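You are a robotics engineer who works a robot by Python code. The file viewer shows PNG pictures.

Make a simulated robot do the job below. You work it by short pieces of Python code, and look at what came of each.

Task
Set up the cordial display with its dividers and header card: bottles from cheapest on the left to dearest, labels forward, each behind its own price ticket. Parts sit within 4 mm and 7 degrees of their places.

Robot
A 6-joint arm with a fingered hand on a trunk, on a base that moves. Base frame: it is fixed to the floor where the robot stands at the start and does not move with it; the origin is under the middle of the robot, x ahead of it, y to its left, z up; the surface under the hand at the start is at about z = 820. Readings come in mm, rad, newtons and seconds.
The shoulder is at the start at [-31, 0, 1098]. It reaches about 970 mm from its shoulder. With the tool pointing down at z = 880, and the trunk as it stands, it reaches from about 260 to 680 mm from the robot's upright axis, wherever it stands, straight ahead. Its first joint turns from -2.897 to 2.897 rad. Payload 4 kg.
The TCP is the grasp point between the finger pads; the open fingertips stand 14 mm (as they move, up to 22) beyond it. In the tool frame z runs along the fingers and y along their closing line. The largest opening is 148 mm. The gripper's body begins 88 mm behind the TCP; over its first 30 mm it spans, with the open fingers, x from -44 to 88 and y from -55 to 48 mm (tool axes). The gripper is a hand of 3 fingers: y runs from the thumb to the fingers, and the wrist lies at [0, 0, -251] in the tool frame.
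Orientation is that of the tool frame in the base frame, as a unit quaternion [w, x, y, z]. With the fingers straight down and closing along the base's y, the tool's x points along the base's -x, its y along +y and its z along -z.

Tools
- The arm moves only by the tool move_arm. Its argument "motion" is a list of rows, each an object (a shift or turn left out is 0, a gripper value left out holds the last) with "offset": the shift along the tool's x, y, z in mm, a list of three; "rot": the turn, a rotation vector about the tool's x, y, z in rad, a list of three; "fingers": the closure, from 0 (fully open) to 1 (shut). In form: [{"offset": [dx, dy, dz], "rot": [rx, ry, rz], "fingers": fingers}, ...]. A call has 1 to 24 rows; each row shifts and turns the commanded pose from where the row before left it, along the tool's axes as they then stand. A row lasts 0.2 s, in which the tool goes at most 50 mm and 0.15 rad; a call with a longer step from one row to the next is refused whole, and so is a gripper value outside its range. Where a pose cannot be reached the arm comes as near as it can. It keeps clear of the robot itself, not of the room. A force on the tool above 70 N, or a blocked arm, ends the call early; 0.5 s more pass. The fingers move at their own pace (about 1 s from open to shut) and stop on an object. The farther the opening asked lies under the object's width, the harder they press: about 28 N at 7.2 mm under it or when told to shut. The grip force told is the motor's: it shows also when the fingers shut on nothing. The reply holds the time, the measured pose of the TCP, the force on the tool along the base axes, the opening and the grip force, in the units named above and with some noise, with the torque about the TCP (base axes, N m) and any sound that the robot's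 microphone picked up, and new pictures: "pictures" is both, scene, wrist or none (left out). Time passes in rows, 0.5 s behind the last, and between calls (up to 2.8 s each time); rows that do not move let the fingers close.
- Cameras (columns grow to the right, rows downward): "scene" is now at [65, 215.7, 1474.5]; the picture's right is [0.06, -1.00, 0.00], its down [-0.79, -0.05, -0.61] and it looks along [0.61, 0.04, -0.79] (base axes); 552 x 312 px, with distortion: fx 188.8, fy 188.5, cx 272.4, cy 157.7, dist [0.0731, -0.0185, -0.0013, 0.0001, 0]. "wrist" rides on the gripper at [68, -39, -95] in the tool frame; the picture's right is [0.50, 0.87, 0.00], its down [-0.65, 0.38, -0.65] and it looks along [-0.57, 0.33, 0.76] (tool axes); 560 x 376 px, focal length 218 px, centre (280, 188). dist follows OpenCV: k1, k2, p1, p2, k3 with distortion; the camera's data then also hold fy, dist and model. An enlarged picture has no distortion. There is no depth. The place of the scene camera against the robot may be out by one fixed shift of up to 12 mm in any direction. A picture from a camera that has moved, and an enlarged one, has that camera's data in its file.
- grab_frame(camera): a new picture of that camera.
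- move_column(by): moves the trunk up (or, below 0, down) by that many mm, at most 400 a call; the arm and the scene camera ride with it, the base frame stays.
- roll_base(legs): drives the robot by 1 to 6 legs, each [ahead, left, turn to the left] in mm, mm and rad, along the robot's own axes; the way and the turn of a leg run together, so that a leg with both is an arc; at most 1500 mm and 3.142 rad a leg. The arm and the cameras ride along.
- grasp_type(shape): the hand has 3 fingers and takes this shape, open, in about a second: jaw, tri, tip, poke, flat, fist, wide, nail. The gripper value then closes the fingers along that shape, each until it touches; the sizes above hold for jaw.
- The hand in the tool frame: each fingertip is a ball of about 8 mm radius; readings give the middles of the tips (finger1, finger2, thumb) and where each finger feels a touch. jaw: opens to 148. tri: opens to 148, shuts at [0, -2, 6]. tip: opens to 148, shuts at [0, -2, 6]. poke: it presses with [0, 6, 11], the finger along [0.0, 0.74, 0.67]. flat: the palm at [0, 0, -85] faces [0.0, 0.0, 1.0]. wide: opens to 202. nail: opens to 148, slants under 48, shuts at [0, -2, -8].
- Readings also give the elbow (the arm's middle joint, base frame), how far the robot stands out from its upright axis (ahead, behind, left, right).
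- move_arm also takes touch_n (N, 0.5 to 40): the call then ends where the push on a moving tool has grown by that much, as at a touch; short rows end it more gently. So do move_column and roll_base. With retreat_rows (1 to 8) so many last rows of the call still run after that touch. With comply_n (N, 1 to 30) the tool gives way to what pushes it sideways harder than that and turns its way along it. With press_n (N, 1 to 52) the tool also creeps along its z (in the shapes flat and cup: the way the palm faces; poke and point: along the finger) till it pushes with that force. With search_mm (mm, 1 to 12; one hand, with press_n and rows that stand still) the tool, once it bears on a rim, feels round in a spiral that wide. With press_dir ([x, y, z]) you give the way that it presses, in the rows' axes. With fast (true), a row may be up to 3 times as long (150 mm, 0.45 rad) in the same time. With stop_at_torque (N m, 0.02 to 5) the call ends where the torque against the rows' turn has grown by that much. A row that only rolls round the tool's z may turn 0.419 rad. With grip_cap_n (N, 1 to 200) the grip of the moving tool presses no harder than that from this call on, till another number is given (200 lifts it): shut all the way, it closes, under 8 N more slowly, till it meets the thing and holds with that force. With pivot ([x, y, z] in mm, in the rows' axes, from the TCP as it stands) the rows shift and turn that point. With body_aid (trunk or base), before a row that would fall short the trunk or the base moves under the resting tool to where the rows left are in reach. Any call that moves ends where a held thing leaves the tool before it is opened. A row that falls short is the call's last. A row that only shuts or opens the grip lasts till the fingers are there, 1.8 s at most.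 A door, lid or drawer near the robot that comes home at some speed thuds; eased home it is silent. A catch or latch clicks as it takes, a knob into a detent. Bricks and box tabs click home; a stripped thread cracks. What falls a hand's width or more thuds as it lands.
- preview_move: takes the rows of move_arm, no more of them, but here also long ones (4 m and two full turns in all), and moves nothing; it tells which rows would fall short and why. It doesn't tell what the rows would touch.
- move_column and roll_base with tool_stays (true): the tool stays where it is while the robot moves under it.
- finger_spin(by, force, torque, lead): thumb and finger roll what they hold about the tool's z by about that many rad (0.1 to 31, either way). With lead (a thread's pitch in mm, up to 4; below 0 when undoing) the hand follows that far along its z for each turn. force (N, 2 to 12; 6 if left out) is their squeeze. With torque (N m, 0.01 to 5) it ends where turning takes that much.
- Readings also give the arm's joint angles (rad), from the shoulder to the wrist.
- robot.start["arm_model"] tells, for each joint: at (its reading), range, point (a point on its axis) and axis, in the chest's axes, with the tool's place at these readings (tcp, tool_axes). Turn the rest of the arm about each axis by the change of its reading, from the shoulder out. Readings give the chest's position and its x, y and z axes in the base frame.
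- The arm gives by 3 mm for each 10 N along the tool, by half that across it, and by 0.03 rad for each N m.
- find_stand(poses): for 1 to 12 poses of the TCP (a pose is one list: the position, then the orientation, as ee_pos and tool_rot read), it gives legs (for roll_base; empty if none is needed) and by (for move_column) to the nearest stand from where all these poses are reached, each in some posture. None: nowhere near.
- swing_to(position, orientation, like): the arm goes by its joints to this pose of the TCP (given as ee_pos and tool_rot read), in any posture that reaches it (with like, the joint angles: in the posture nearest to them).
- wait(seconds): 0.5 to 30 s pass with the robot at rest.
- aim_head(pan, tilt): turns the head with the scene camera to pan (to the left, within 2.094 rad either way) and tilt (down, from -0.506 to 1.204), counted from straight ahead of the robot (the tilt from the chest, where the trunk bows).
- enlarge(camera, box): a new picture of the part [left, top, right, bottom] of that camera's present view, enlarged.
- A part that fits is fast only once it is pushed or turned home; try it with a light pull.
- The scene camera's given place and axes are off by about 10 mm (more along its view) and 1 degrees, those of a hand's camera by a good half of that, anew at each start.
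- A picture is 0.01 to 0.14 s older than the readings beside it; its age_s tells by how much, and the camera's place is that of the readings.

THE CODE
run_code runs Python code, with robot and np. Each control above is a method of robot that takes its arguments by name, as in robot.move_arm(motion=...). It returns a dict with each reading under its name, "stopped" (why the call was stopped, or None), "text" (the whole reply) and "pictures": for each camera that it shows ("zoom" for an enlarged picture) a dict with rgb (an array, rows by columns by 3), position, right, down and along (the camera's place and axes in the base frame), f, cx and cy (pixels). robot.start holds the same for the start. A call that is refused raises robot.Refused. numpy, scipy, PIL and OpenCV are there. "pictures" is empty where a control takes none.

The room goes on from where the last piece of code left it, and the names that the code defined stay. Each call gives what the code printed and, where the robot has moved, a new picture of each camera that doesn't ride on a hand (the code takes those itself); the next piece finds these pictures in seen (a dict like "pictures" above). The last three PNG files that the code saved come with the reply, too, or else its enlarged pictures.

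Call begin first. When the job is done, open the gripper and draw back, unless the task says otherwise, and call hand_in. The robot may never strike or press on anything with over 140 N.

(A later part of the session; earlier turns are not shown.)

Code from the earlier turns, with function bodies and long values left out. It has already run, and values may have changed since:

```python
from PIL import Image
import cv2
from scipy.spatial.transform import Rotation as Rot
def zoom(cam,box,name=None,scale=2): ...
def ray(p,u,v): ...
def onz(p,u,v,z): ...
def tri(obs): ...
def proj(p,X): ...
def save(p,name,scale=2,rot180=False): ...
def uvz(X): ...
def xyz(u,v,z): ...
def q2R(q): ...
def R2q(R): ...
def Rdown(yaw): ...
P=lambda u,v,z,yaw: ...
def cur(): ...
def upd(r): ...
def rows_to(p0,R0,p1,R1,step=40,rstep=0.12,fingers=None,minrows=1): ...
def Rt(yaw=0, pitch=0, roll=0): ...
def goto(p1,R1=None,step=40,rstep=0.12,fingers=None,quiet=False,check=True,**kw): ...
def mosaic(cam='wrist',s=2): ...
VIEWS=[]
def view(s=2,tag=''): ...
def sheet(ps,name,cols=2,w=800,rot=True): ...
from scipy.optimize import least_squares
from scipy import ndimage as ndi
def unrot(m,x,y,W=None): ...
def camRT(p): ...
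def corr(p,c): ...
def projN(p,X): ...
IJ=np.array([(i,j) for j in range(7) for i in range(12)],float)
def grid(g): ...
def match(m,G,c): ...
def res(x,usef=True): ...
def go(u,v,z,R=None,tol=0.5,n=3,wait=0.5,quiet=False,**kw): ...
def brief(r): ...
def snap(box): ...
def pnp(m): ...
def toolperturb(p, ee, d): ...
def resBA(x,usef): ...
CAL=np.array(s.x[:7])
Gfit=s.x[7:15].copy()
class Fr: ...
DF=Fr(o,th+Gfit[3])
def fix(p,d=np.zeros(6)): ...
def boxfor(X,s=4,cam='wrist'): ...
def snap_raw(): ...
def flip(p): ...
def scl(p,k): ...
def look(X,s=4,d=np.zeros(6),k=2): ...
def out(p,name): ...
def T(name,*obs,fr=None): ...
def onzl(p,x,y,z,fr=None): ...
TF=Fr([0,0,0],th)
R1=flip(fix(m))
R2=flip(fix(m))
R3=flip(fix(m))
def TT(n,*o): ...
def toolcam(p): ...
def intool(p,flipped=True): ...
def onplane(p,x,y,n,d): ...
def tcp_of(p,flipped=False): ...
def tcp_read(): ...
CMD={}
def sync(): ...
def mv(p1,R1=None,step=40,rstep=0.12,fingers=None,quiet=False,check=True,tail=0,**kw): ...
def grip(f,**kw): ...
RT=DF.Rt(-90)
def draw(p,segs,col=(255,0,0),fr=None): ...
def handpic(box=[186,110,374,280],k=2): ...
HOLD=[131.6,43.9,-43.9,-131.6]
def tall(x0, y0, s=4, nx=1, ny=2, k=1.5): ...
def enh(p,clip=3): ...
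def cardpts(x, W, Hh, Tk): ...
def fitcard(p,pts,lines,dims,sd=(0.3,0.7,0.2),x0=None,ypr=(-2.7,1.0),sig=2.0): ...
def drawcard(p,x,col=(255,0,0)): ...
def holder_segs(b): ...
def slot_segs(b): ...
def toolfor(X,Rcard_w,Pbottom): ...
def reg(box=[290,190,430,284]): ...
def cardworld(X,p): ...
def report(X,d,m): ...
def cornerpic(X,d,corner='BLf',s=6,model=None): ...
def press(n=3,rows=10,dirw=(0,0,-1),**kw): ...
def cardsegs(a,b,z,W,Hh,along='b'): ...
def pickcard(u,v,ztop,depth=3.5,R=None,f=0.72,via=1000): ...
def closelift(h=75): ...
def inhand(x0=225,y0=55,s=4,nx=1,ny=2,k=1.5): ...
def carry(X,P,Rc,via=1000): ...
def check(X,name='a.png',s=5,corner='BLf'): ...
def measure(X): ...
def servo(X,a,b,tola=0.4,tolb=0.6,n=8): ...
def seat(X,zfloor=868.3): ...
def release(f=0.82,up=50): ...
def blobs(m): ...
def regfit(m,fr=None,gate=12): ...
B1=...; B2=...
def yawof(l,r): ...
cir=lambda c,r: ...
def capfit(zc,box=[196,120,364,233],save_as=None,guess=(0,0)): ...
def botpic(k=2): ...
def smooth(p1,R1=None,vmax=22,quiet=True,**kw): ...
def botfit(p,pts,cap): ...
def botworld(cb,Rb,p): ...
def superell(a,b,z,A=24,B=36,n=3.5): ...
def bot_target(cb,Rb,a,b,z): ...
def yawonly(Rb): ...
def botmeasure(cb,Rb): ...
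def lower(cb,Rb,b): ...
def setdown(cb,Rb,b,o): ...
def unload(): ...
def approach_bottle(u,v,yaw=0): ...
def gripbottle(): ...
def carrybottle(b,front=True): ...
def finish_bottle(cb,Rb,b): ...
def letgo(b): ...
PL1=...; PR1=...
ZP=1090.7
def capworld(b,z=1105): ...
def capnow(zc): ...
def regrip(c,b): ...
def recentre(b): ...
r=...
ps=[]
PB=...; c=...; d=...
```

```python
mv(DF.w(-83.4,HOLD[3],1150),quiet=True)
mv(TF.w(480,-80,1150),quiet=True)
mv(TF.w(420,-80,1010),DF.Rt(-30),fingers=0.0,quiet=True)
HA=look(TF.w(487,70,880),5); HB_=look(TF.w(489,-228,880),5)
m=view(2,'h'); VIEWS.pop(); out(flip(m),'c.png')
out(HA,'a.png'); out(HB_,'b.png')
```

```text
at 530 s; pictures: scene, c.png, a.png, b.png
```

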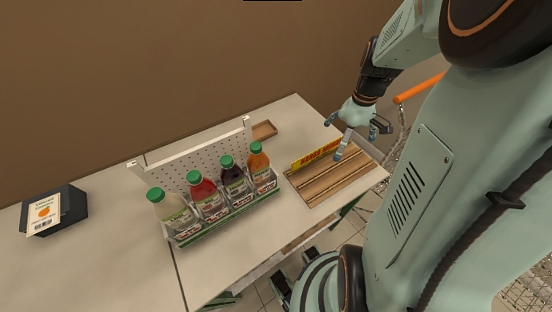

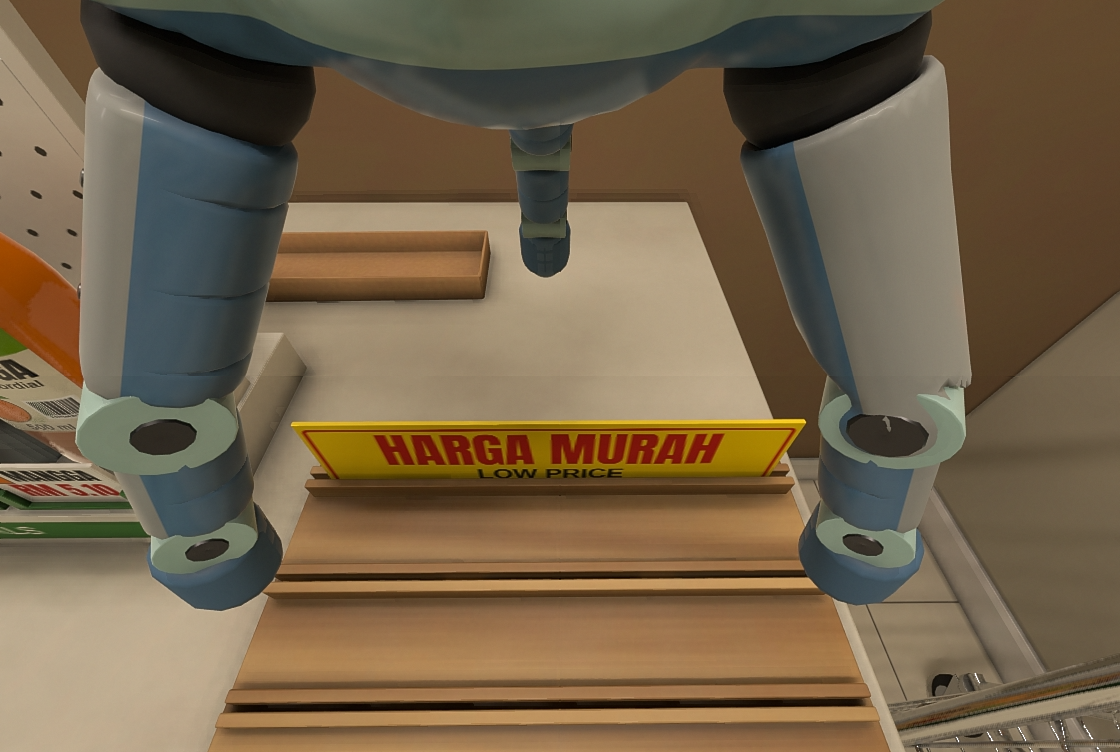

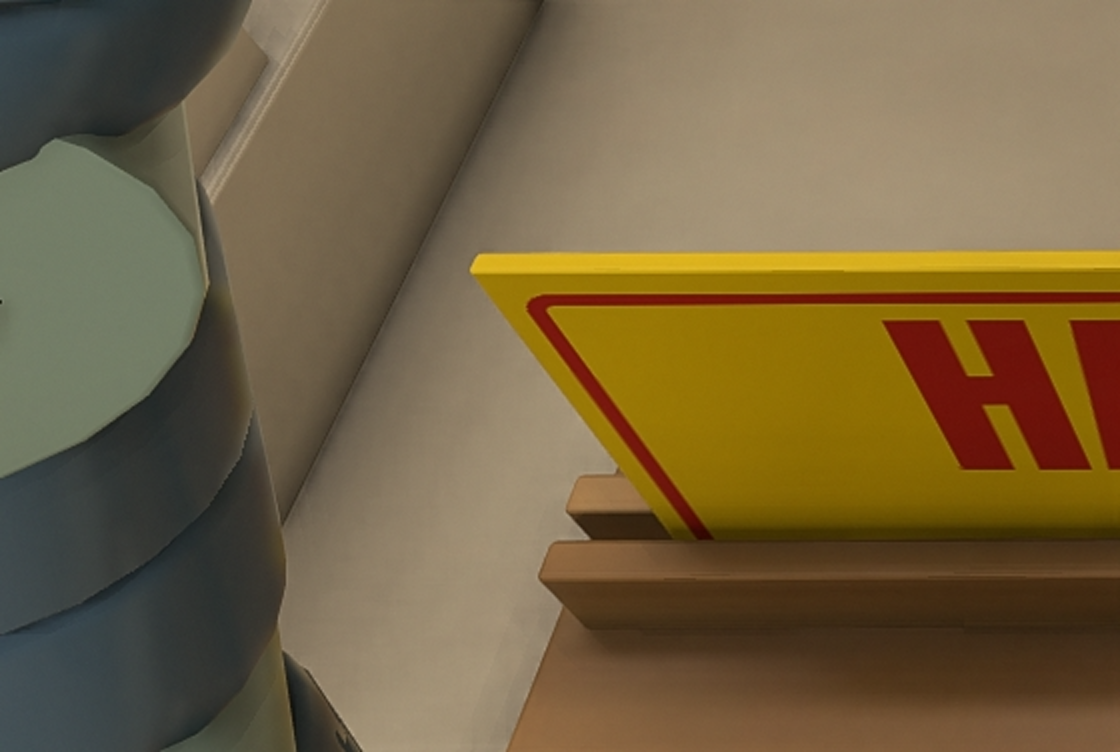

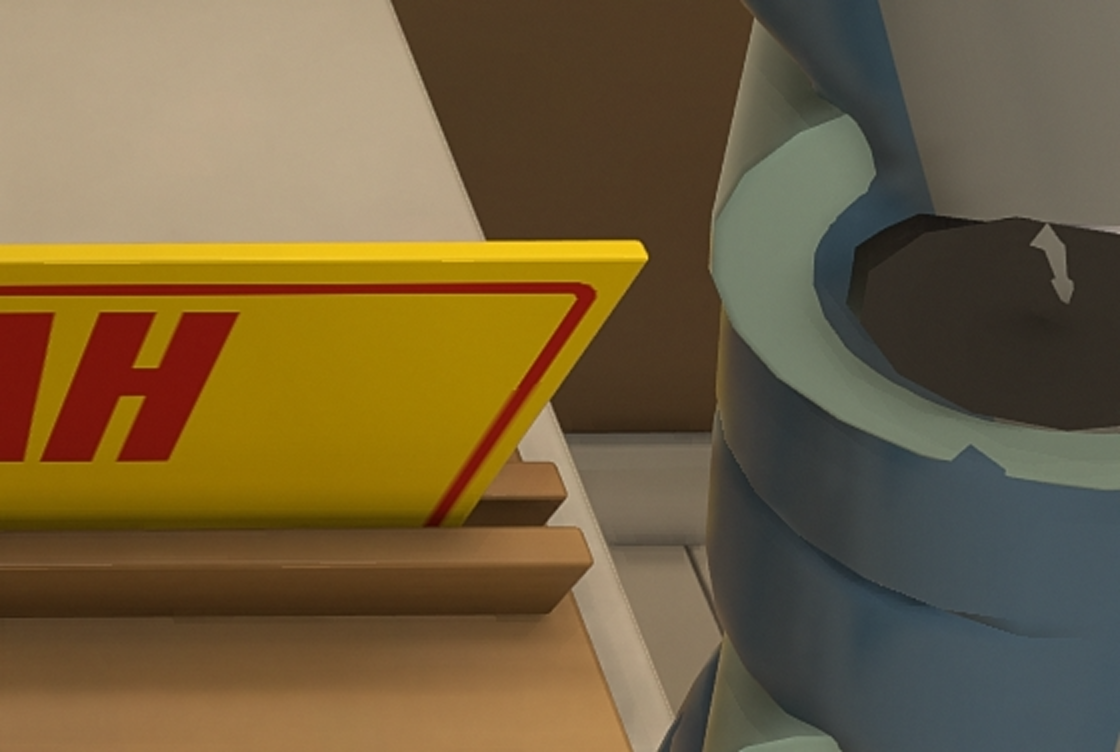

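```python
for z in (901.5,902.5,903.5):
    l,r_=TF.l(onz(HA,469,272,z)),TF.l(onz(HB_,650,259,z)); lb=TF.l(onz(HA,477,253,z))
    print(l,r_,round(np.linalg.norm(l-r_),2),(l+r_)/2,round(yawof(l,r_),2),'thick',round(lb[0]-l[0],2))
TT('hdr L',(R1,496,629),(R2,633,654),(R3,582,386),(HA,469,272))
TT('hdr R',(R1,1198,617),(R2,1017,333),(R3,1073,677),(HB_,650,259))
l,r_=TF.l(onz(HA,469,272,902.3)),TF.l(onz(HB_,650,259,902.3)); hc=(l+r_)/2
ok=pickcard(hc[0]+1.4+2.5,hc[1],902.3,depth=5,via=1010)
m=view(2,'h'); VIEWS.pop(); out(draw(flip(fix(m)),[[l,r_]],fr=TF),'a.png')
```

```text
[487.9  71.7 901.5] [ 491.9 -230.9  901.5] 302.64 [489.9 -79.6 901.5] 0.75 thick 2.68
[487.2  70.9 902.5] [ 491.2 -230.3  902.5] 301.22 [489.2 -79.7 902.5] 0.75 thick 2.67
[486.6  70.2 903.5] [ 490.5 -229.6  903.5] 299.79 [488.5 -79.7 903.5] 0.75 thick 2.66
hdr L [486.5  70.5 901.4] [0.1, 1.1, 0.6, 1.3]
hdr R [ 489.7 -228.8  903.3] [0.7, 1.4, 0.1, 0.9]
uvz [495.9 -79.9 895.4] ypr [-89.1   0.1   0.2] F [0.2 0.5 0. ] M [-0.04, 0.04, -0.01] gap 42.1 gf 0.1 stop None
    read-cmd [ 2.6 -0.3 -1.9]
at 535 s; pictures: scene, a.png
```

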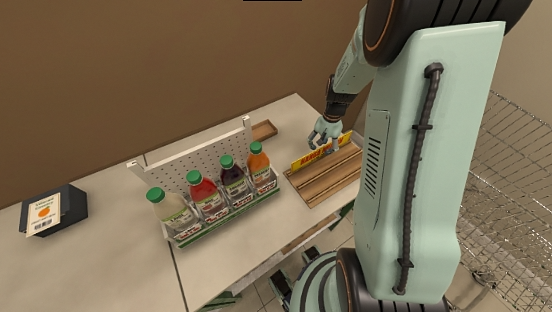

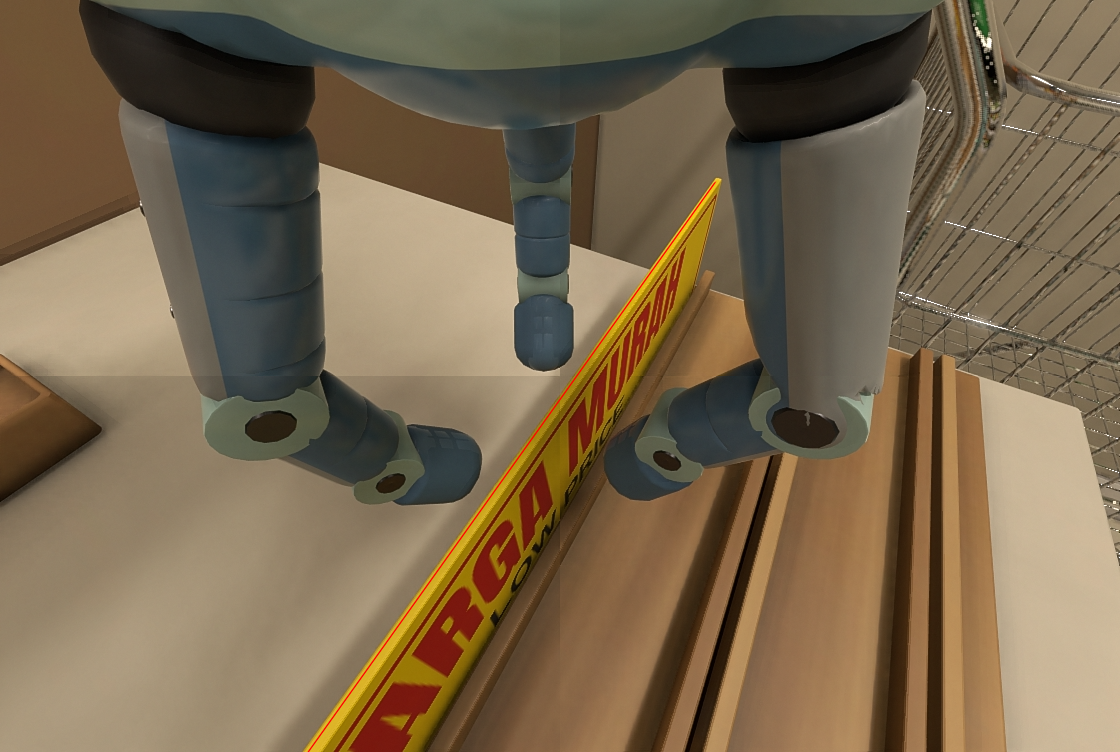

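```python
G0raw=view(3,'h'); VIEWS.pop(); G0=flip(fix(G0raw)); G0t=intool(flip(G0raw))
# lean of the card in the rack, from letter corners
hl_top=TT('H top-left',(HA,883,321),(R1,607,644),(R2,722,597),(R3,637,425))
hl_bot=TT('H bottom-left',(HA,962,469),(R1,625,690),(R2,731,641),(R3,646,468))
hr_top=TT('H2 top-right',(HB_,240,312),(R1,1087,636),(R3,967,628))
hr_bot=TT('H2 bottom-right',(HB_,170,461),(R1,1072,682),(R3,957,675))
def rectify(p,o,ex,ez,xs,zs):
    Xg,Zg=np.meshgrid(xs,zs); P=o+Xg[...,None]*ex+Zg[...,None]*ez
    uv=projN(p,P.reshape(-1,3)).reshape(*Xg.shape,2)-0.5
    return cv2.remap(p['rgb'],uv[...,0].astype(np.float32),uv[...,1].astype(np.float32),cv2.INTER_LINEAR)
for z in (-5.5,-6.5,-7.5):
    print(onz(G0t,322*1.5,750*1.5,z),onz(G0t,720.5*1.5,181*1.5,z))
Image.fromarray(G0['rgb'][200:1128,380:1180]).save('a.png')
```

```text
H top-left [486.2  25.5 893.6] [0.4, 1.2, 1.5, 2.3]
H bottom-left [484.7  25.7 862.3] [1.0, 2.0, 1.4, 3.4]
H2 top-right [ 489.7 -184.   892.9] [0.6, 0.9, 0.7]
H2 bottom-right [ 489.1 -185.2  858.6] [0.2, 0.3, 0.5]
[82.8 -7.1 -5.5] [-155.1   -7.2   -5.5]
[82.6 -7.4 -6.5] [-152.9   -7.6   -6.5]
[82.4 -7.8 -7.5] [-150.6   -7.9   -7.5]
at 535 s; pictures: a.png
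```

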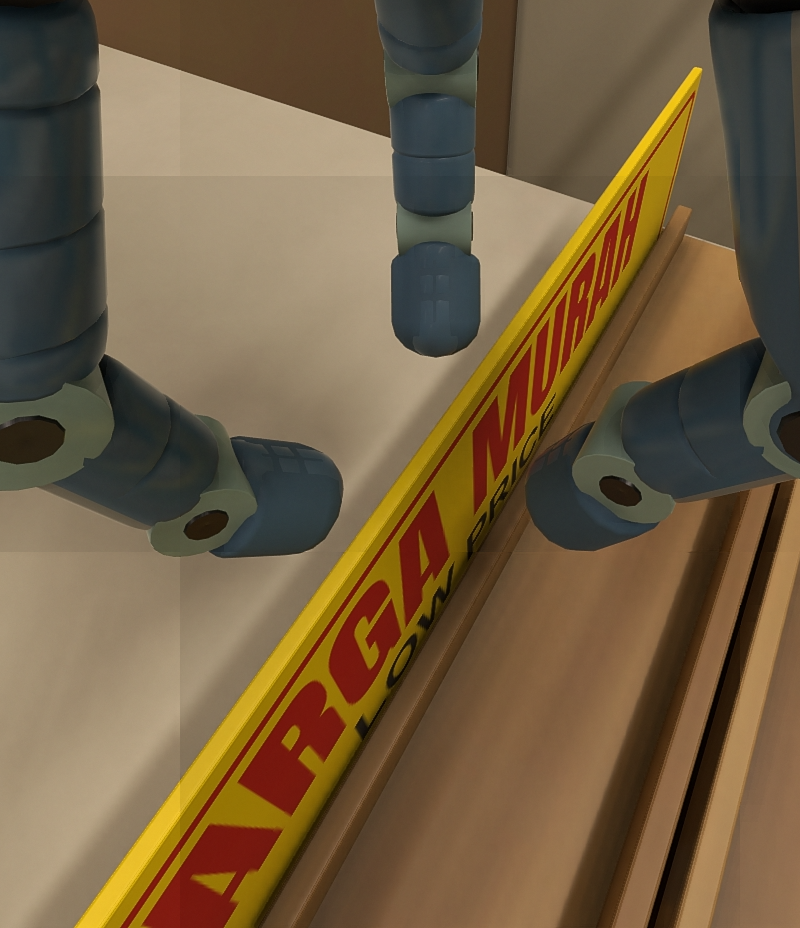

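```python
HL=298.0
FC=dict(HA); FC['rgb']=np.array(Image.open('c.png').convert('RGB')); FC['f']=435.2; FC['cx']=560.; FC['cy']=376.
Rcw=RT  # card axes: x left, y back, z down ; origin top-centre of FRONT face
def fpose(x): return TF.w(x[3:6]), Rcw@Rot.from_rotvec(x[:3]).as_matrix()
def lined(p,A_,B_,uv):
    a,b=proj(p,A_),proj(p,B_); t=(b-a)/np.linalg.norm(b-a); w=np.array(uv)-a; return t[0]*w[1]-t[1]*w[0]
def edgepts(p,ys,x0,x1,side):
    im=p['rgb'].astype(float); yl=np.clip((im[...,1]-im[...,2])/np.maximum(im[...,1],1),0,1); o=[]
    for y in ys:
        row=yl[y,x0:x1]; k=np.where(row>0.62)[0]; o.append((x0+(k[0] if side<0 else k[-1]+1),y+.5))
    return o
eL=edgepts(HA,range(290,465,15),440,700,-1); eR=edgepts(HB_,range(275,440,15),450,700,1)
print(eL,eR)
def f(x):
    o,R=fpose(x); TLp=o+R@[HL/2,0,0];TRp=o+R@[-HL/2,0,0]; dn=R[:,2]*50
    e=[lined(HA,TLp,TLp+dn,q) for q in eL]+[lined(HB_,TRp,TRp+dn,q) for q in eR]
    e+=[lined(HA,TLp,TRp,q) for q in ((480,273),(1100,268))]+[lined(HB_,TLp,TRp,q) for q in ((640,260),(20,263))]
    return np.r_[e,x[1]/0.001]
s=least_squares(f,[0,0,0,489,-79.7,903],x_scale='jac'); xs_=s.x
with np.printoptions(precision=2): print(np.degrees(xs_[:3]),xs_[3:],s.fun)
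o,R=fpose(xs_); RES=4.0
xs=np.arange(155*RES,-155*RES-1,-1)/RES; zs=np.arange(-4*RES,62*RES+1)/RES
TEM=rectify(FC,o,R[:,0],R[:,2],xs,zs); Image.fromarray(TEM).save('b.png')
mv(CMD['p']+CMD['R']@np.array([0,-3.6,0]),step=2,touch_n=3)
```

```text
[(np.int64(485), 290.5), (np.int64(497), 305.5), (np.int64(508), 320.5), (np.int64(520), 335.5), (np.int64(531), 350.5), (np.int64(543), 365.5), (np.int64(554), 380.5), (np.int64(566), 395.5), (np.int64(577), 410.5), (np.int64(589), 425.5), (np.int64(600), 440.5), (np.int64(611), 455.5)] [(np.int64(640), 275.5), (np.int64(629), 290.5), (np.int64(619), 305.5), (np.int64(609), 320.5), (np.int64(598), 335.5), (np.int64(588), 350.5), (np.int64(577), 365.5), (np.int64(567), 380.5), (np.int64(556), 395.5), (np.int64(541), 410.5), (np.int64(530), 425.5)]
[ 1.56  0.03 -0.05] [487.63 -79.96 904.72] [-0.23 -0.56 -0.1  -0.42  0.04 -0.29  0.18 -0.15  0.31 -0.01  0.45  0.91  0.31  0.53 -0.06 -0.65 -0.43 -1.02 -0.8  -1.4  -1.18  2.3   2.52  0.85 -1.17  0.15
  0.17  0.57]
uvz [490.9 -79.3 896.5] ypr [-89.1   0.1   0.2] F [-0.2 -0.2  0.8] M [0.02, -0.02, 0.02] gap 42.1 gf 0.0 stop None
    read-cmd [ 1.2  0.4 -0.8]
at 536 s; pictures: scene, b.png
```

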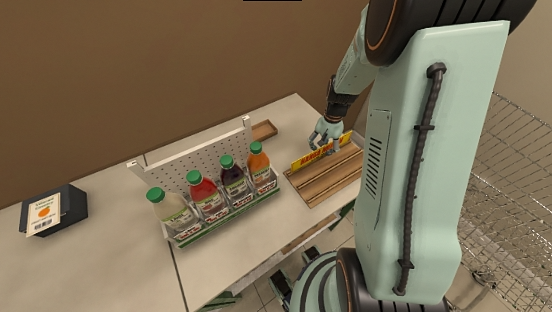

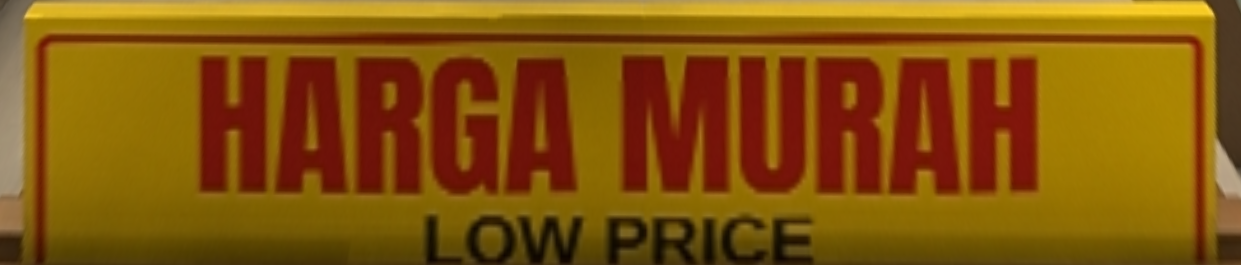

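```python
upd(robot.move_arm(motion=[{'fingers':0.8}])); r=grip(1.0); r=upd(robot.wait(seconds=1.0)); brief(r)
p=CMD['p'].copy()
mv(p+[0,0,24],step=4,tail=3)
smooth(p+[0,0,110],vmax=15,quiet=False)
G1raw=view(3,'h'); VIEWS.pop(); G1t=intool(flip(G1raw)); Image.fromarray(G1t['rgb'][200:1128,380:1180]).save('a.png')
```

```text
uvz [490.8 -79.2 896.5] ypr [-89.1   0.1   0.2] F [-0.   0.1  0.2] M [0.02, -0.01, -0.04] gap 3.2 gf 24.4 stop None
    ['touch: [[6.3, -0.8, 6.7], [-5.7, -0.2, 6.0], [0.5, -5.4, 6.3]]']
    tips [[6.3, 4.7, 7.0], [-9.2, 5.3, 5.5], [0.6, -10.3, 5.6]]
uvz [490.6 -79.3 896.2] ypr [-89.1   0.2   0.1] F [-0.7  0.1 -0.1] M [-0.01, 0.06, 0.01] gap 2.2 gf 27.8 stop None
    ['touch: [-, -, [-0.2, -3.2, 5.4]]']
uvz [491.1 -79.9 920.8] ypr [-89.1   0.1   0.2] F [-0.   0.1 -0.1] M [0.0, -0.03, 0.02] gap 2.2 gf 27.4 stop None
    ['touch: [-, -, [0.2, -4.4, 4.6]]']
    read-cmd [ 1.4 -0.2 -0.5]
uvz [ 489.1  -79.4 1005.3] ypr [-89.1   0.1   0.2] F [ 0.6 -0.2 -1.1] M [0.0, 0.02, 0.0] gap 2.2 gf 27.7 stop None
    ['touch: [-, -, [-0.6, -4.3, 4.7]]']
at 544 s; pictures: scene, a.png
```

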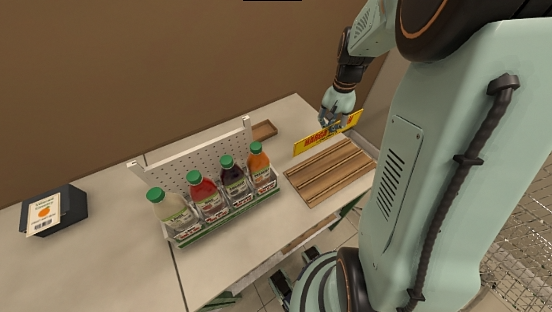

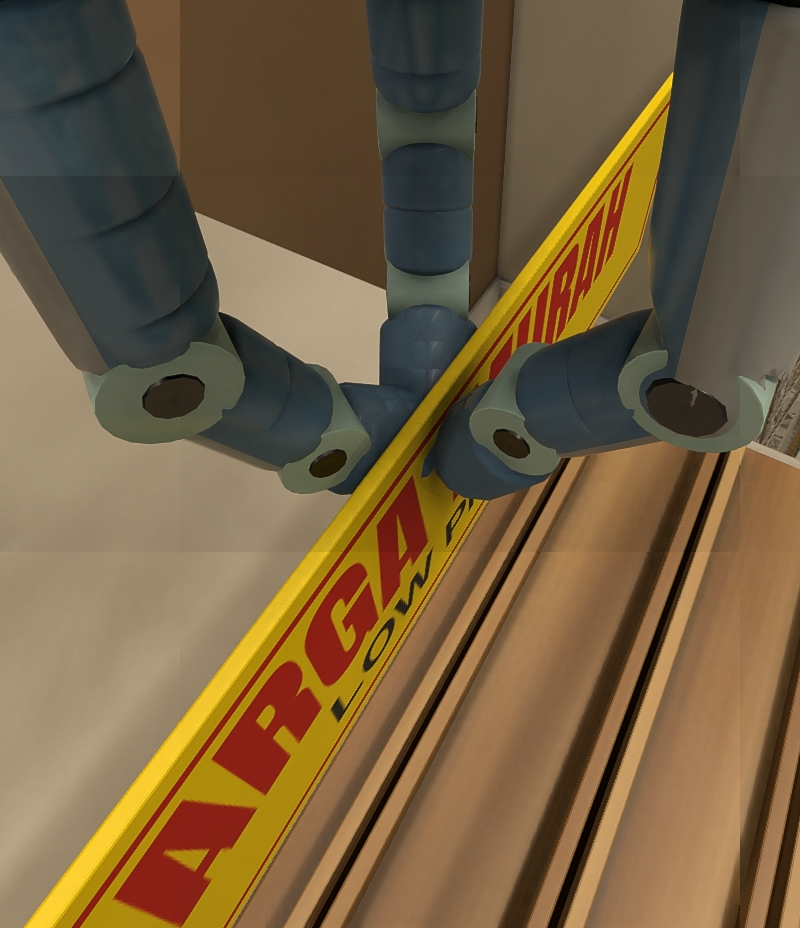

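```python
def feat(rgb):
    a=rgb.astype(np.float32); return np.clip((0.8-a[...,1]/np.maximum(a[...,0],1))/0.6,0,1)
TF_=feat(TEM); Xg,Zg=np.meshgrid(xs,zs)
sel=(np.abs(Xg)<148)&(Zg>2)&(Zg<47.5)
def ymask(rgb):
    a=rgb.astype(np.float32); return ((a[...,2]<0.3*a[...,0])&(a[...,0]>80))
def silh(p,x,Hh,Tk):
    # subpixel silhouette points of the back top edge, bottom front edge, right end
    a=p['rgb'].astype(np.float32); sat=1-a[...,2]/np.maximum(a[...,0],1)
    o=x[3:6];R=Rot.from_rotvec(x[:3]).as_matrix(); out_=[]
    fing=cv2.dilate((a[...,2]>a[...,0]*0.85).astype(np.uint8),np.ones((15,15),np.uint8))
    for nm,A_,B_,inw in (('top',[HL/2,Tk,0],[-HL/2,Tk,0],[0,-1,0]),('bot',[HL/2,0,Hh],[-HL/2,0,Hh],[0,0,-1]),('end',[-HL/2,0,5],[-HL/2,0,Hh-3],[1,0,0])):
        for t in np.linspace(0.02,0.98,60 if nm!='end' else 12):
            P=o+R@(np.array(A_)*(1-t)+np.array(B_)*t); 
            if (P-p['position'])@p['along']<20: continue
            c=proj(p,P); tg=proj(p,P+R@(np.array(B_)-A_)*1e-3)-c; tg/=np.linalg.norm(tg); nrm=np.array([-tg[1],tg[0]])
            if nrm@(proj(p,P+R@np.array(inw))-c)<0: nrm=-nrm
            if not(10<c[0]<a.shape[1]-10 and 10<c[1]<a.shape[0]-10) or fing[int(c[1]),int(c[0])]: continue
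            ss=np.arange(-6,6.01,0.25); q=c[None]+ss[:,None]*nrm-0.5
            v=ndi.map_coordinates(sat,[q[:,1],q[:,0]],order=1)
            hi=np.percentile(v,90); lo=v[:6].mean()
            if hi<0.75 or hi-lo<0.2: continue
            k=np.argmax(v>(hi+lo)/2); out_.append((nm,c+ss[k]*nrm))
    return out_
def hdrfit(p,x0,sigs=(3,1.5,0.8),show=None):
    x=np.array(x0,float)
    F=feat(p['rgb']); Mk=cv2.erode(cv2.morphologyEx(ymask(p['rgb']).astype(np.uint8),cv2.MORPH_CLOSE,np.ones((3,3),np.uint8)),np.ones((5,5),np.uint8))
    L3=np.stack([Xg[sel],0*Xg[sel],Zg[sel]],1)[::7]
    for it,sg in enumerate(sigs):
        Fs=cv2.GaussianBlur(F,(0,0),sg); Ts=cv2.GaussianBlur(TF_,(0,0),sg*2)[sel][::7]
        def P3d(x,L): return x[3:6]+(L*[1,1,x[8]]+[0,0,x[9]])@Rot.from_rotvec(x[:3]).as_matrix().T
        Pw=P3d(x,L3); uv=projN(p,Pw)-0.5
        ok=(uv[:,0]>3)&(uv[:,0]<F.shape[1]-4)&(uv[:,1]>3)&(uv[:,1]<F.shape[0]-4)&((Pw-p['position'])@p['along']>20)
        ok[ok]=Mk[uv[ok,1].astype(int),uv[ok,0].astype(int)]>0
        E=silh(p,x,x[6],x[7]) if it>0 else []
        def f(x):
            uv=projN(p,P3d(x,L3[ok]))-0.5
            e=(ndi.map_coordinates(Fs,[uv[:,1],uv[:,0]],order=1,mode='nearest')-Ts[ok])/0.15*0.15
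            R=Rot.from_rotvec(x[:3]).as_matrix(); o=x[3:6]; w=lambda *v:o+R@np.array(v); ee=[]
            for nm,q in E:
                if nm=='top': ee.append(lined(p,w(50,x[7],0),w(-HL/2,x[7],0),q))
                elif nm=='bot': ee.append(lined(p,w(50,0,x[6]),w(-HL/2,0,x[6]),q))
                else: ee.append(lined(p,w(-HL/2,0,0),w(-HL/2,0,x[6]),q))
            return np.r_[e,np.array(ee)/1.0,(x[6]-75)/1.5,(x[7]-2.5)/0.15,(x[8]-1)/0.005,x[9]/0.3]
        s=least_squares(f,x,x_scale=[.003]*3+[.5]*3+[.5,.1,.005,.3],diff_step=None,loss='soft_l1',jac=lambda x:np.array([(f(x+e)-f(x-e))/(2*e.sum()) for e in np.diag([.0005]*3+[.05]*3+[.05,.02,.001,.05])]).T,max_nfev=25); x=s.x
    with np.printoptions(precision=3): print('rot',np.degrees(x[:3]),'front top centre',x[3:6],'H,T,sz,dz',x[6:],ok.sum(),len(E),'edge rms',np.sqrt((s.fun[ok.sum():ok.sum()+len(E)]**2).mean()).round(2))
    R=Rot.from_rotvec(x[:3]).as_matrix()
    Xc=np.r_[x[:3],x[3:6]+R@[0,x[7]/2,0],HL,x[6],x[7]]
    if show:
        Rr=rectify(p,x[3:6],R[:,0],R[:,2],xs,np.arange(-4*RES,80*RES+1)/RES); 
        cn=cv2.Canny((TF_*255).astype(np.uint8),80,160)>0; Rr[:cn.shape[0]][cn]=(0,255,255); Image.fromarray(Rr).save(show)
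    return x,Xc
xh,XH=hdrfit(G1t,[0.02,0,0,-1,-3.8,-8,75,2.5,1,0],sigs=(5,3,1.5,0.8,0.8),show='b.png')
x0h,_=hdrfit(G0t,[0.027,0,0,-1,-7.8,-7.5,75,2.5,1,0],sigs=(5,3,1.5,0.8))
```

```text
rot [-0.058 -0.078  0.032] front top centre [-1.196 -3.988 -9.89 ] H,T,sz,dz [74.368  2.756  0.995  0.439] 18702 68 edge rms 0.53
rot [ 1.762 -0.137  0.073] front top centre [-0.967 -8.327 -8.829] H,T,sz,dz [75.     2.725  0.995  0.296] 23366 59 edge rms 0.62
at 544 s; pictures: b.png
```

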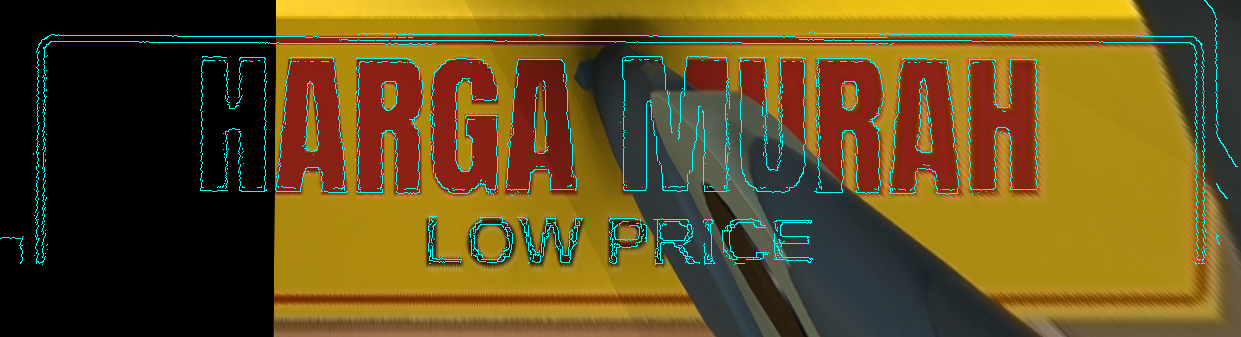

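```python
q=CMD['p'].copy(); q[2]=1205; smooth(q,vmax=25)
p,R=toolfor(XH,RT,DF.w(7.4,0,1103))
q=p.copy(); q[2]=1205; smooth(q,R,vmax=25,quiet=False)
mv(p,R,step=6,touch_n=2.5,tail=2)
G2raw=view(3,'h'); VIEWS.pop(); G2t=intool(flip(G2raw))
xh,XH=hdrfit(G2t,xh,sigs=(2,1,0.8))
def post_segs(sg):
    return [[(0.4,sg*141.4,ZP),(5.1,sg*141.4,ZP),(5.1,sg*149.9,ZP),(9.7,sg*149.9,ZP),(9.7,sg*141.4,ZP),(14.1,sg*141.4,ZP),(14.1,sg*161,ZP),(0.4,sg*161,ZP),(0.4,sg*141.4,ZP),(0.4,sg*141.4,1056)]]
HM=post_segs(-1)+[[(0.4,100,1055.8),(0.4,-141.4,1055.8)]]
d,n,e=regfit(scl(G2raw,2/3)); print(d[3:],n,e)
W=draw(flip(fix(G2raw,d)),HM,(0,0,255),DF); Image.fromarray(W['rgb'][200:1128,380:1280]).save('a.png')
c=report(XH,d,G2raw)
```

```text
uvz [ 598.   326.5 1203.4] ypr [-89.1   0.1   0.2] F [-1.   0.5 -0.5] M [-0.04, 0.0, 0.03] gap 2.2 gf 28.1 stop None
    ['touch: [-, -, [0.1, -4.4, 4.6]]']
uvz [ 597.   328.3 1164.4] ypr [-89.1   0.1   0.2] F [-0.4  0.1 -0.4] M [0.02, 0.0, -0.02] gap 2.2 gf 28.1 stop None
    ['touch: [-, -, [-0.9, -4.4, 4.6]]']
    read-cmd [ 2.5  0.9 -3.1]
rot [-0.543  0.121 -0.063] front top centre [-1.339 -4.073 -9.866] H,T,sz,dz [74.598  2.731  0.993  0.348] 18832 69 edge rms 0.53
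[0. 0. 0.] 0 9
BL [   8.94  149.05 1100.96] BR [   9.56 -148.94 1099.42] Bc [   9.25    0.06 1100.19] Tc [   8.7    -0.33 1174.78]
at 554 s; pictures: scene, a.png
```

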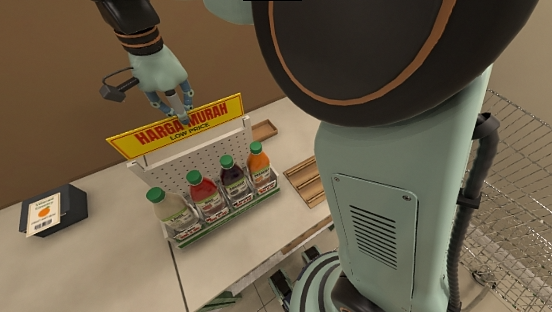

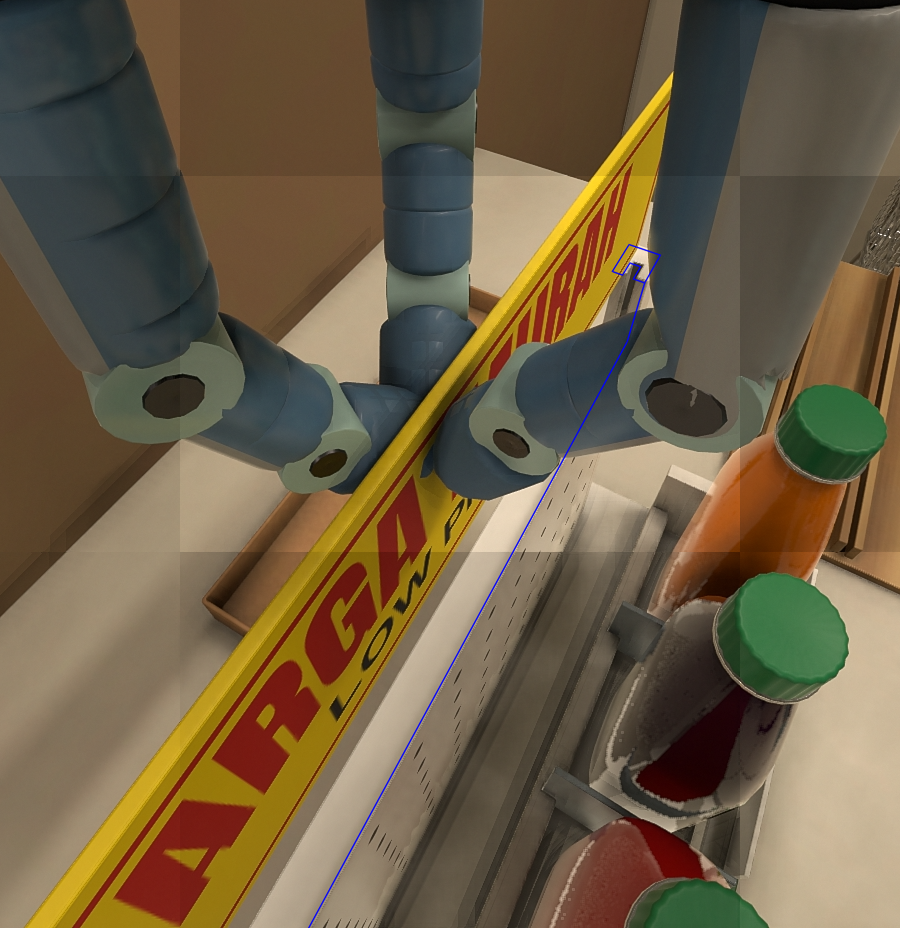

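```python
def slivers(p):
    g=cv2.cvtColor(p['rgb'],cv2.COLOR_RGB2GRAY)
    bg=cv2.morphologyEx(g,cv2.MORPH_CLOSE,np.ones((11,11),np.uint8)).astype(np.float32)
    d=(bg-g)/np.maximum(bg,1); a=p['rgb'].astype(np.float32)
    neutral=cv2.erode((cv2.blur(a[...,2],(9,9))>0.6*cv2.blur(a[...,0],(9,9))).astype(np.uint8),np.ones((5,5),np.uint8))>0
    lab,n=ndi.label((d>0.22)&neutral&(bg>70),np.ones((3,3))); o=[]
    for i,sl in enumerate(ndi.find_objects(lab)):
        h=sl[0].stop-sl[0].start;w=sl[1].stop-sl[1].start; mk=lab[sl]==i+1
        if mk.sum()<10 or max(h,w)>45 or max(h,w)<6 or sl[0].start<2 or sl[0].stop>g.shape[0]-2: continue
        ww=d[sl]*mk; yy,xx=np.mgrid[sl]; o.append([(ww*xx).sum()/ww.sum()+.5,(ww*yy).sum()/ww.sum()+.5])
    return np.array(o)
def reghdr(show=None,d0=np.zeros(6)):
    m=tall(220,0,5,1,2); B=slivers(m); mc=corr(m,CAL); G=grid(Gfit); G=G[IJ[:,1]>=2]
    best=None
    for da in np.arange(-3,3.1,0.3):
        for db in np.arange(-3,3.1,0.5):
            d=np.r_[0,0,0,DF.R@[da,db,0]]; P=projN(toolperturb(mc,m['ee'],d),G)
            sc_=np.minimum(np.linalg.norm(P[:,None]-B[None],axis=2).min(0),4).sum()+0.5*(da*da+db*db)
            if best is None or sc_<best[0]: best=(sc_,d)
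    d=best[1]
    for thr in (4,2.5,1.8):
        P=projN(toolperturb(mc,m['ee'],d),G); D=np.linalg.norm(P[:,None]-B[None],axis=2); k=np.where(D.min(1)<thr)[0]; Bk=B[D.argmin(1)[k]]
        f=lambda d:np.r_[(projN(toolperturb(mc,m['ee'],d),G[k])-Bk).ravel()/0.7,d[:3]/0.0015,d[3:]/1.0]
        s=least_squares(f,d,x_scale='jac'); d=s.x
    if show:
        im=m['rgb'].copy()
        for q in projN(toolperturb(mc,m['ee'],d),G[k]): cv2.circle(im,(int(q[0]),int(q[1])),1,(255,0,0),-1)
        Image.fromarray(im[::-1,::-1]).save(show)
    with np.printoptions(precision=2): print('reg',np.degrees(d[:3]),DF.R.T@d[3:],len(k),len(B),np.sqrt((s.fun[:-6]**2).mean()).round(2))
    return d,m
def postpic(d,name):
    p=snap([180,190,180+560/6,190+376/6]); A=intool(scl(flip(p),2)); Bw=scl(flip(fix(p,d)),2); Bw['rgb']=drawcard(A,XH,(0,255,255))['rgb']
    out(draw(Bw,HM,(0,0,255),DF),name); return scl(flip(fix(p,d)),2)
d,m=reghdr('a.png'); c=report(XH,d,m); PP=postpic(d,'b.png')
```

```text
reg [ 0.04 -0.01  0.04] [ 0.93  0.53 -0.8 ] 37 94 0.45
BL [   9.78  149.61 1100.23] BR [  10.62 -148.38 1098.54] Bc [  10.2     0.61 1099.38] Tc [   9.63    0.19 1173.98]
at 554 s; pictures: a.png, b.png
```

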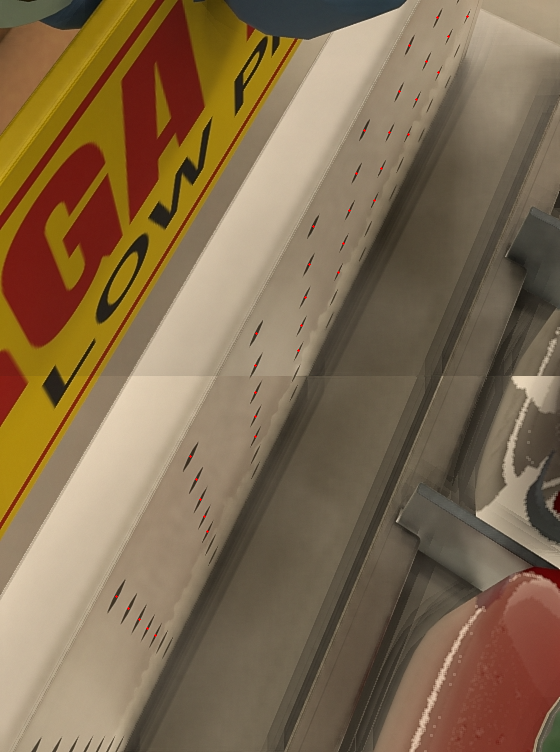

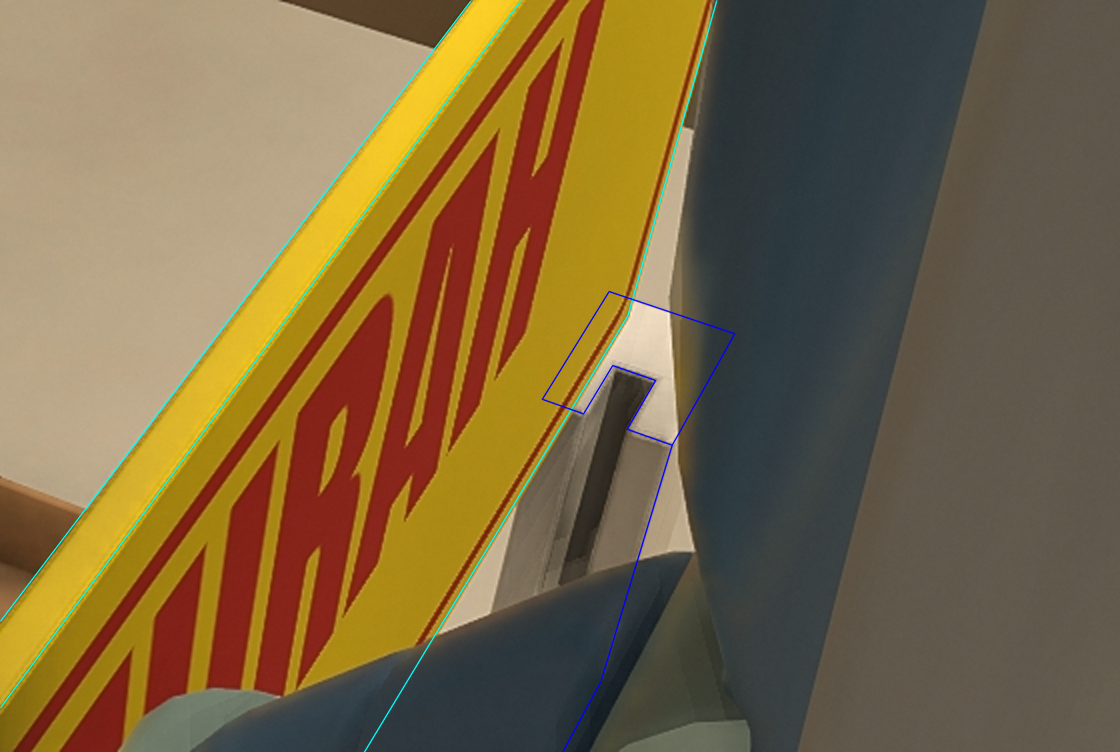

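```python
def hdrstate(refit=False):
    global xh,XH
    if refit:
        g=view(3,'h'); VIEWS.pop(); xh,XH=hdrfit(intool(flip(g)),xh,sigs=(2,1,0.8))
    d,m=reghdr(); c=report(XH,d,m); return d,m,c
def hdrservo(zt=1095.5,n=10):
    for i in range(n):
        d,m,c=hdrstate(refit=(i%3==1))
        Bc=(c['BL']+c['BR'])/2; dy=c['BR'][0]-c['BL'][0]; dz=c['BL'][2]-c['BR'][2]
        if abs(c['BL'][0]-7.4)<0.45 and abs(c['BR'][0]-7.4)<0.45 and abs(Bc[1])<0.45 and abs(Bc[2]-zt)<2.5: return True,d
        g=1.0 if i==0 else 0.7
        err=np.array([7.4-Bc[0],-Bc[1],zt-Bc[2]])*g
        rv=np.array([-dz/HL if abs(dz)>1.2 else 0,0,-dy/HL if abs(dy)>0.45 else 0])*g
        dR=Rot.from_rotvec(DF.R@rv).as_matrix()
        piv=CMD['p']+CMD['R']@np.array([0,0,65.])
        r=mv(piv+dR@(CMD['p']-piv)+DF.R@err,dR@CMD['R'],quiet=True,check=False,step=2,tail=2)
    return False,d
ok,d=hdrservo(); print(ok)
d,m,c=hdrstate(True); PP=postpic(d,'b.png')
```

```text
reg [ 0.03 -0.01  0.04] [ 0.93  0.53 -0.82] 37 93 0.45
BL [   9.79  149.61 1100.2 ] BR [  10.62 -148.38 1098.53] Bc [  10.2     0.62 1099.36] Tc [   9.63    0.19 1173.96]
rot [-0.552  0.105 -0.053] front top centre [-1.329 -4.064 -9.824] H,T,sz,dz [74.684  2.727  0.994  0.334] 18801 67 edge rms 0.55
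reg [ 0.01 -0.   -0.14] [-0.94 -0.46 -0.78] 37 94 0.46
BL [   8.82  149.01 1094.37] BR [   8.05 -148.99 1095.36] Bc [   8.43    0.01 1094.87] Tc [   7.65    0.26 1169.55]
reg [ 0.05  0.   -0.02] [-1.45  1.42 -2.03] 37 92 0.45
BL [   8.84  148.92 1095.34] BR [   7.96 -149.08 1096.38] Bc [   8.4    -0.08 1095.86] Tc [   7.62    0.18 1170.54]
reg [ 0.06  0.02 -0.04] [-1.56  0.51 -1.82] 37 98 0.49
BL [   7.51  148.64 1095.19] BR [   6.66 -149.36 1096.19] Bc [   7.09   -0.36 1095.69] Tc [   6.3    -0.11 1170.37]
rot [-0.547  0.107 -0.052] front top centre [-1.337 -4.058 -9.788] H,T,sz,dz [74.952  2.741  0.994  0.314] 18807 67 edge rms 0.66
reg [ 0.05  0.01 -0.04] [-1.54  0.61 -1.8 ] 37 90 0.48
BL [   7.5   148.62 1094.88] BR [   6.63 -149.37 1095.92] Bc [   7.06   -0.37 1095.4 ] Tc [   6.29   -0.11 1170.35]
reg [ 0.01  0.06 -0.07] [-0.73 -0.03 -2.13] 37 98 0.52
BL [   6.16  148.61 1094.8 ] BR [   7.98 -149.38 1095.8 ] Bc [   7.07   -0.39 1095.3 ] Tc [   6.27   -0.14 1170.25]
reg [ 0.03 -0.04  0.13] [-0.19  0.19 -1.57] 36 88 0.47
BL [   8.16  149.49 1094.55] BR [   7.17 -148.5  1095.57] Bc [   7.66    0.5  1095.06] Tc [   6.9     0.76 1170.01]
rot [-0.553  0.122 -0.06 ] front top centre [-1.337 -4.072 -9.831] H,T,sz,dz [74.744  2.729  0.993  0.327] 18801 67 edge rms 0.6
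reg [0.12 0.03 0.02] [ 0.37 -0.15 -1.79] 37 101 0.46
BL [   7.83  149.1  1096.24] BR [   6.99 -148.89 1097.32] Bc [   7.41    0.1  1096.78] Tc [   6.63    0.38 1171.52]
True
rot [-0.549  0.13  -0.062] front top centre [-1.345 -4.071 -9.835] H,T,sz,dz [74.753  2.728  0.994  0.326] 18785 68 edge rms 0.58
reg [0.12 0.03 0.02] [ 0.37 -0.15 -1.79] 37 101 0.45
BL [   7.82  149.1  1096.25] BR [   6.99 -148.89 1097.28] Bc [   7.41    0.11 1096.77] Tc [   6.63    0.37 1171.51]
at 559 s; pictures: scene, b.png
```

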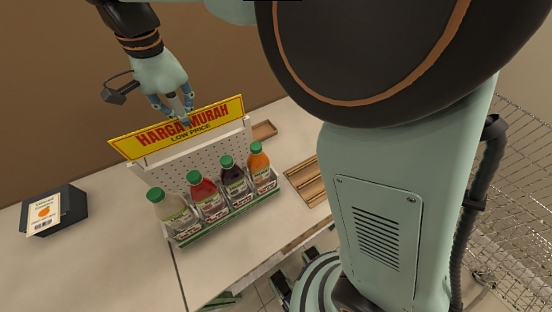

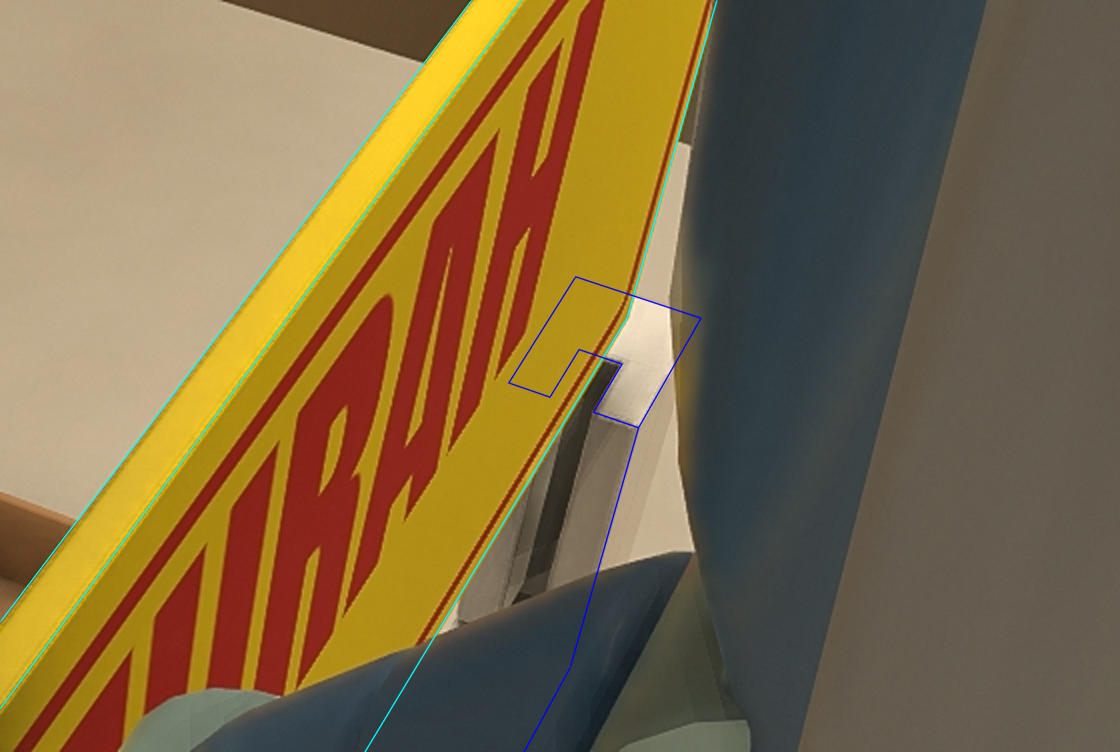

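```python
r=press(2,16)
d,m,c=hdrstate(True); PP=postpic(d,'b.png')
z=zoom('scene',[100,130,170,185],'a.png',scale=1)
```

```text
uvz [ 593.7  327.  1152.2] ypr [-89.5  -0.   -0.4] F [ 0.  -0.3 -0.4] M [-0.02, 0.03, 0.0] gap 2.2 gf 28.2 stop None
    ['touch: [-, -, [-0.1, -4.7, 5.0]]']
rot [-0.48   1.136 -0.111] front top centre [-1.69  -4.047 -9.848] H,T,sz,dz [74.538  2.712  0.993  0.355] 18858 68 edge rms 0.61
reg [ 0.04  0.07 -0.03] [-1.7  -0.05 -1.13] 35 85 0.47
BL [   7.79  149.19 1089.01] BR [   7.31 -148.78 1084.53] Bc [   7.55    0.21 1086.77] Tc [   6.85   -0.91 1161.3 ]
at 562 s; pictures: scene, b.png, a.png
```

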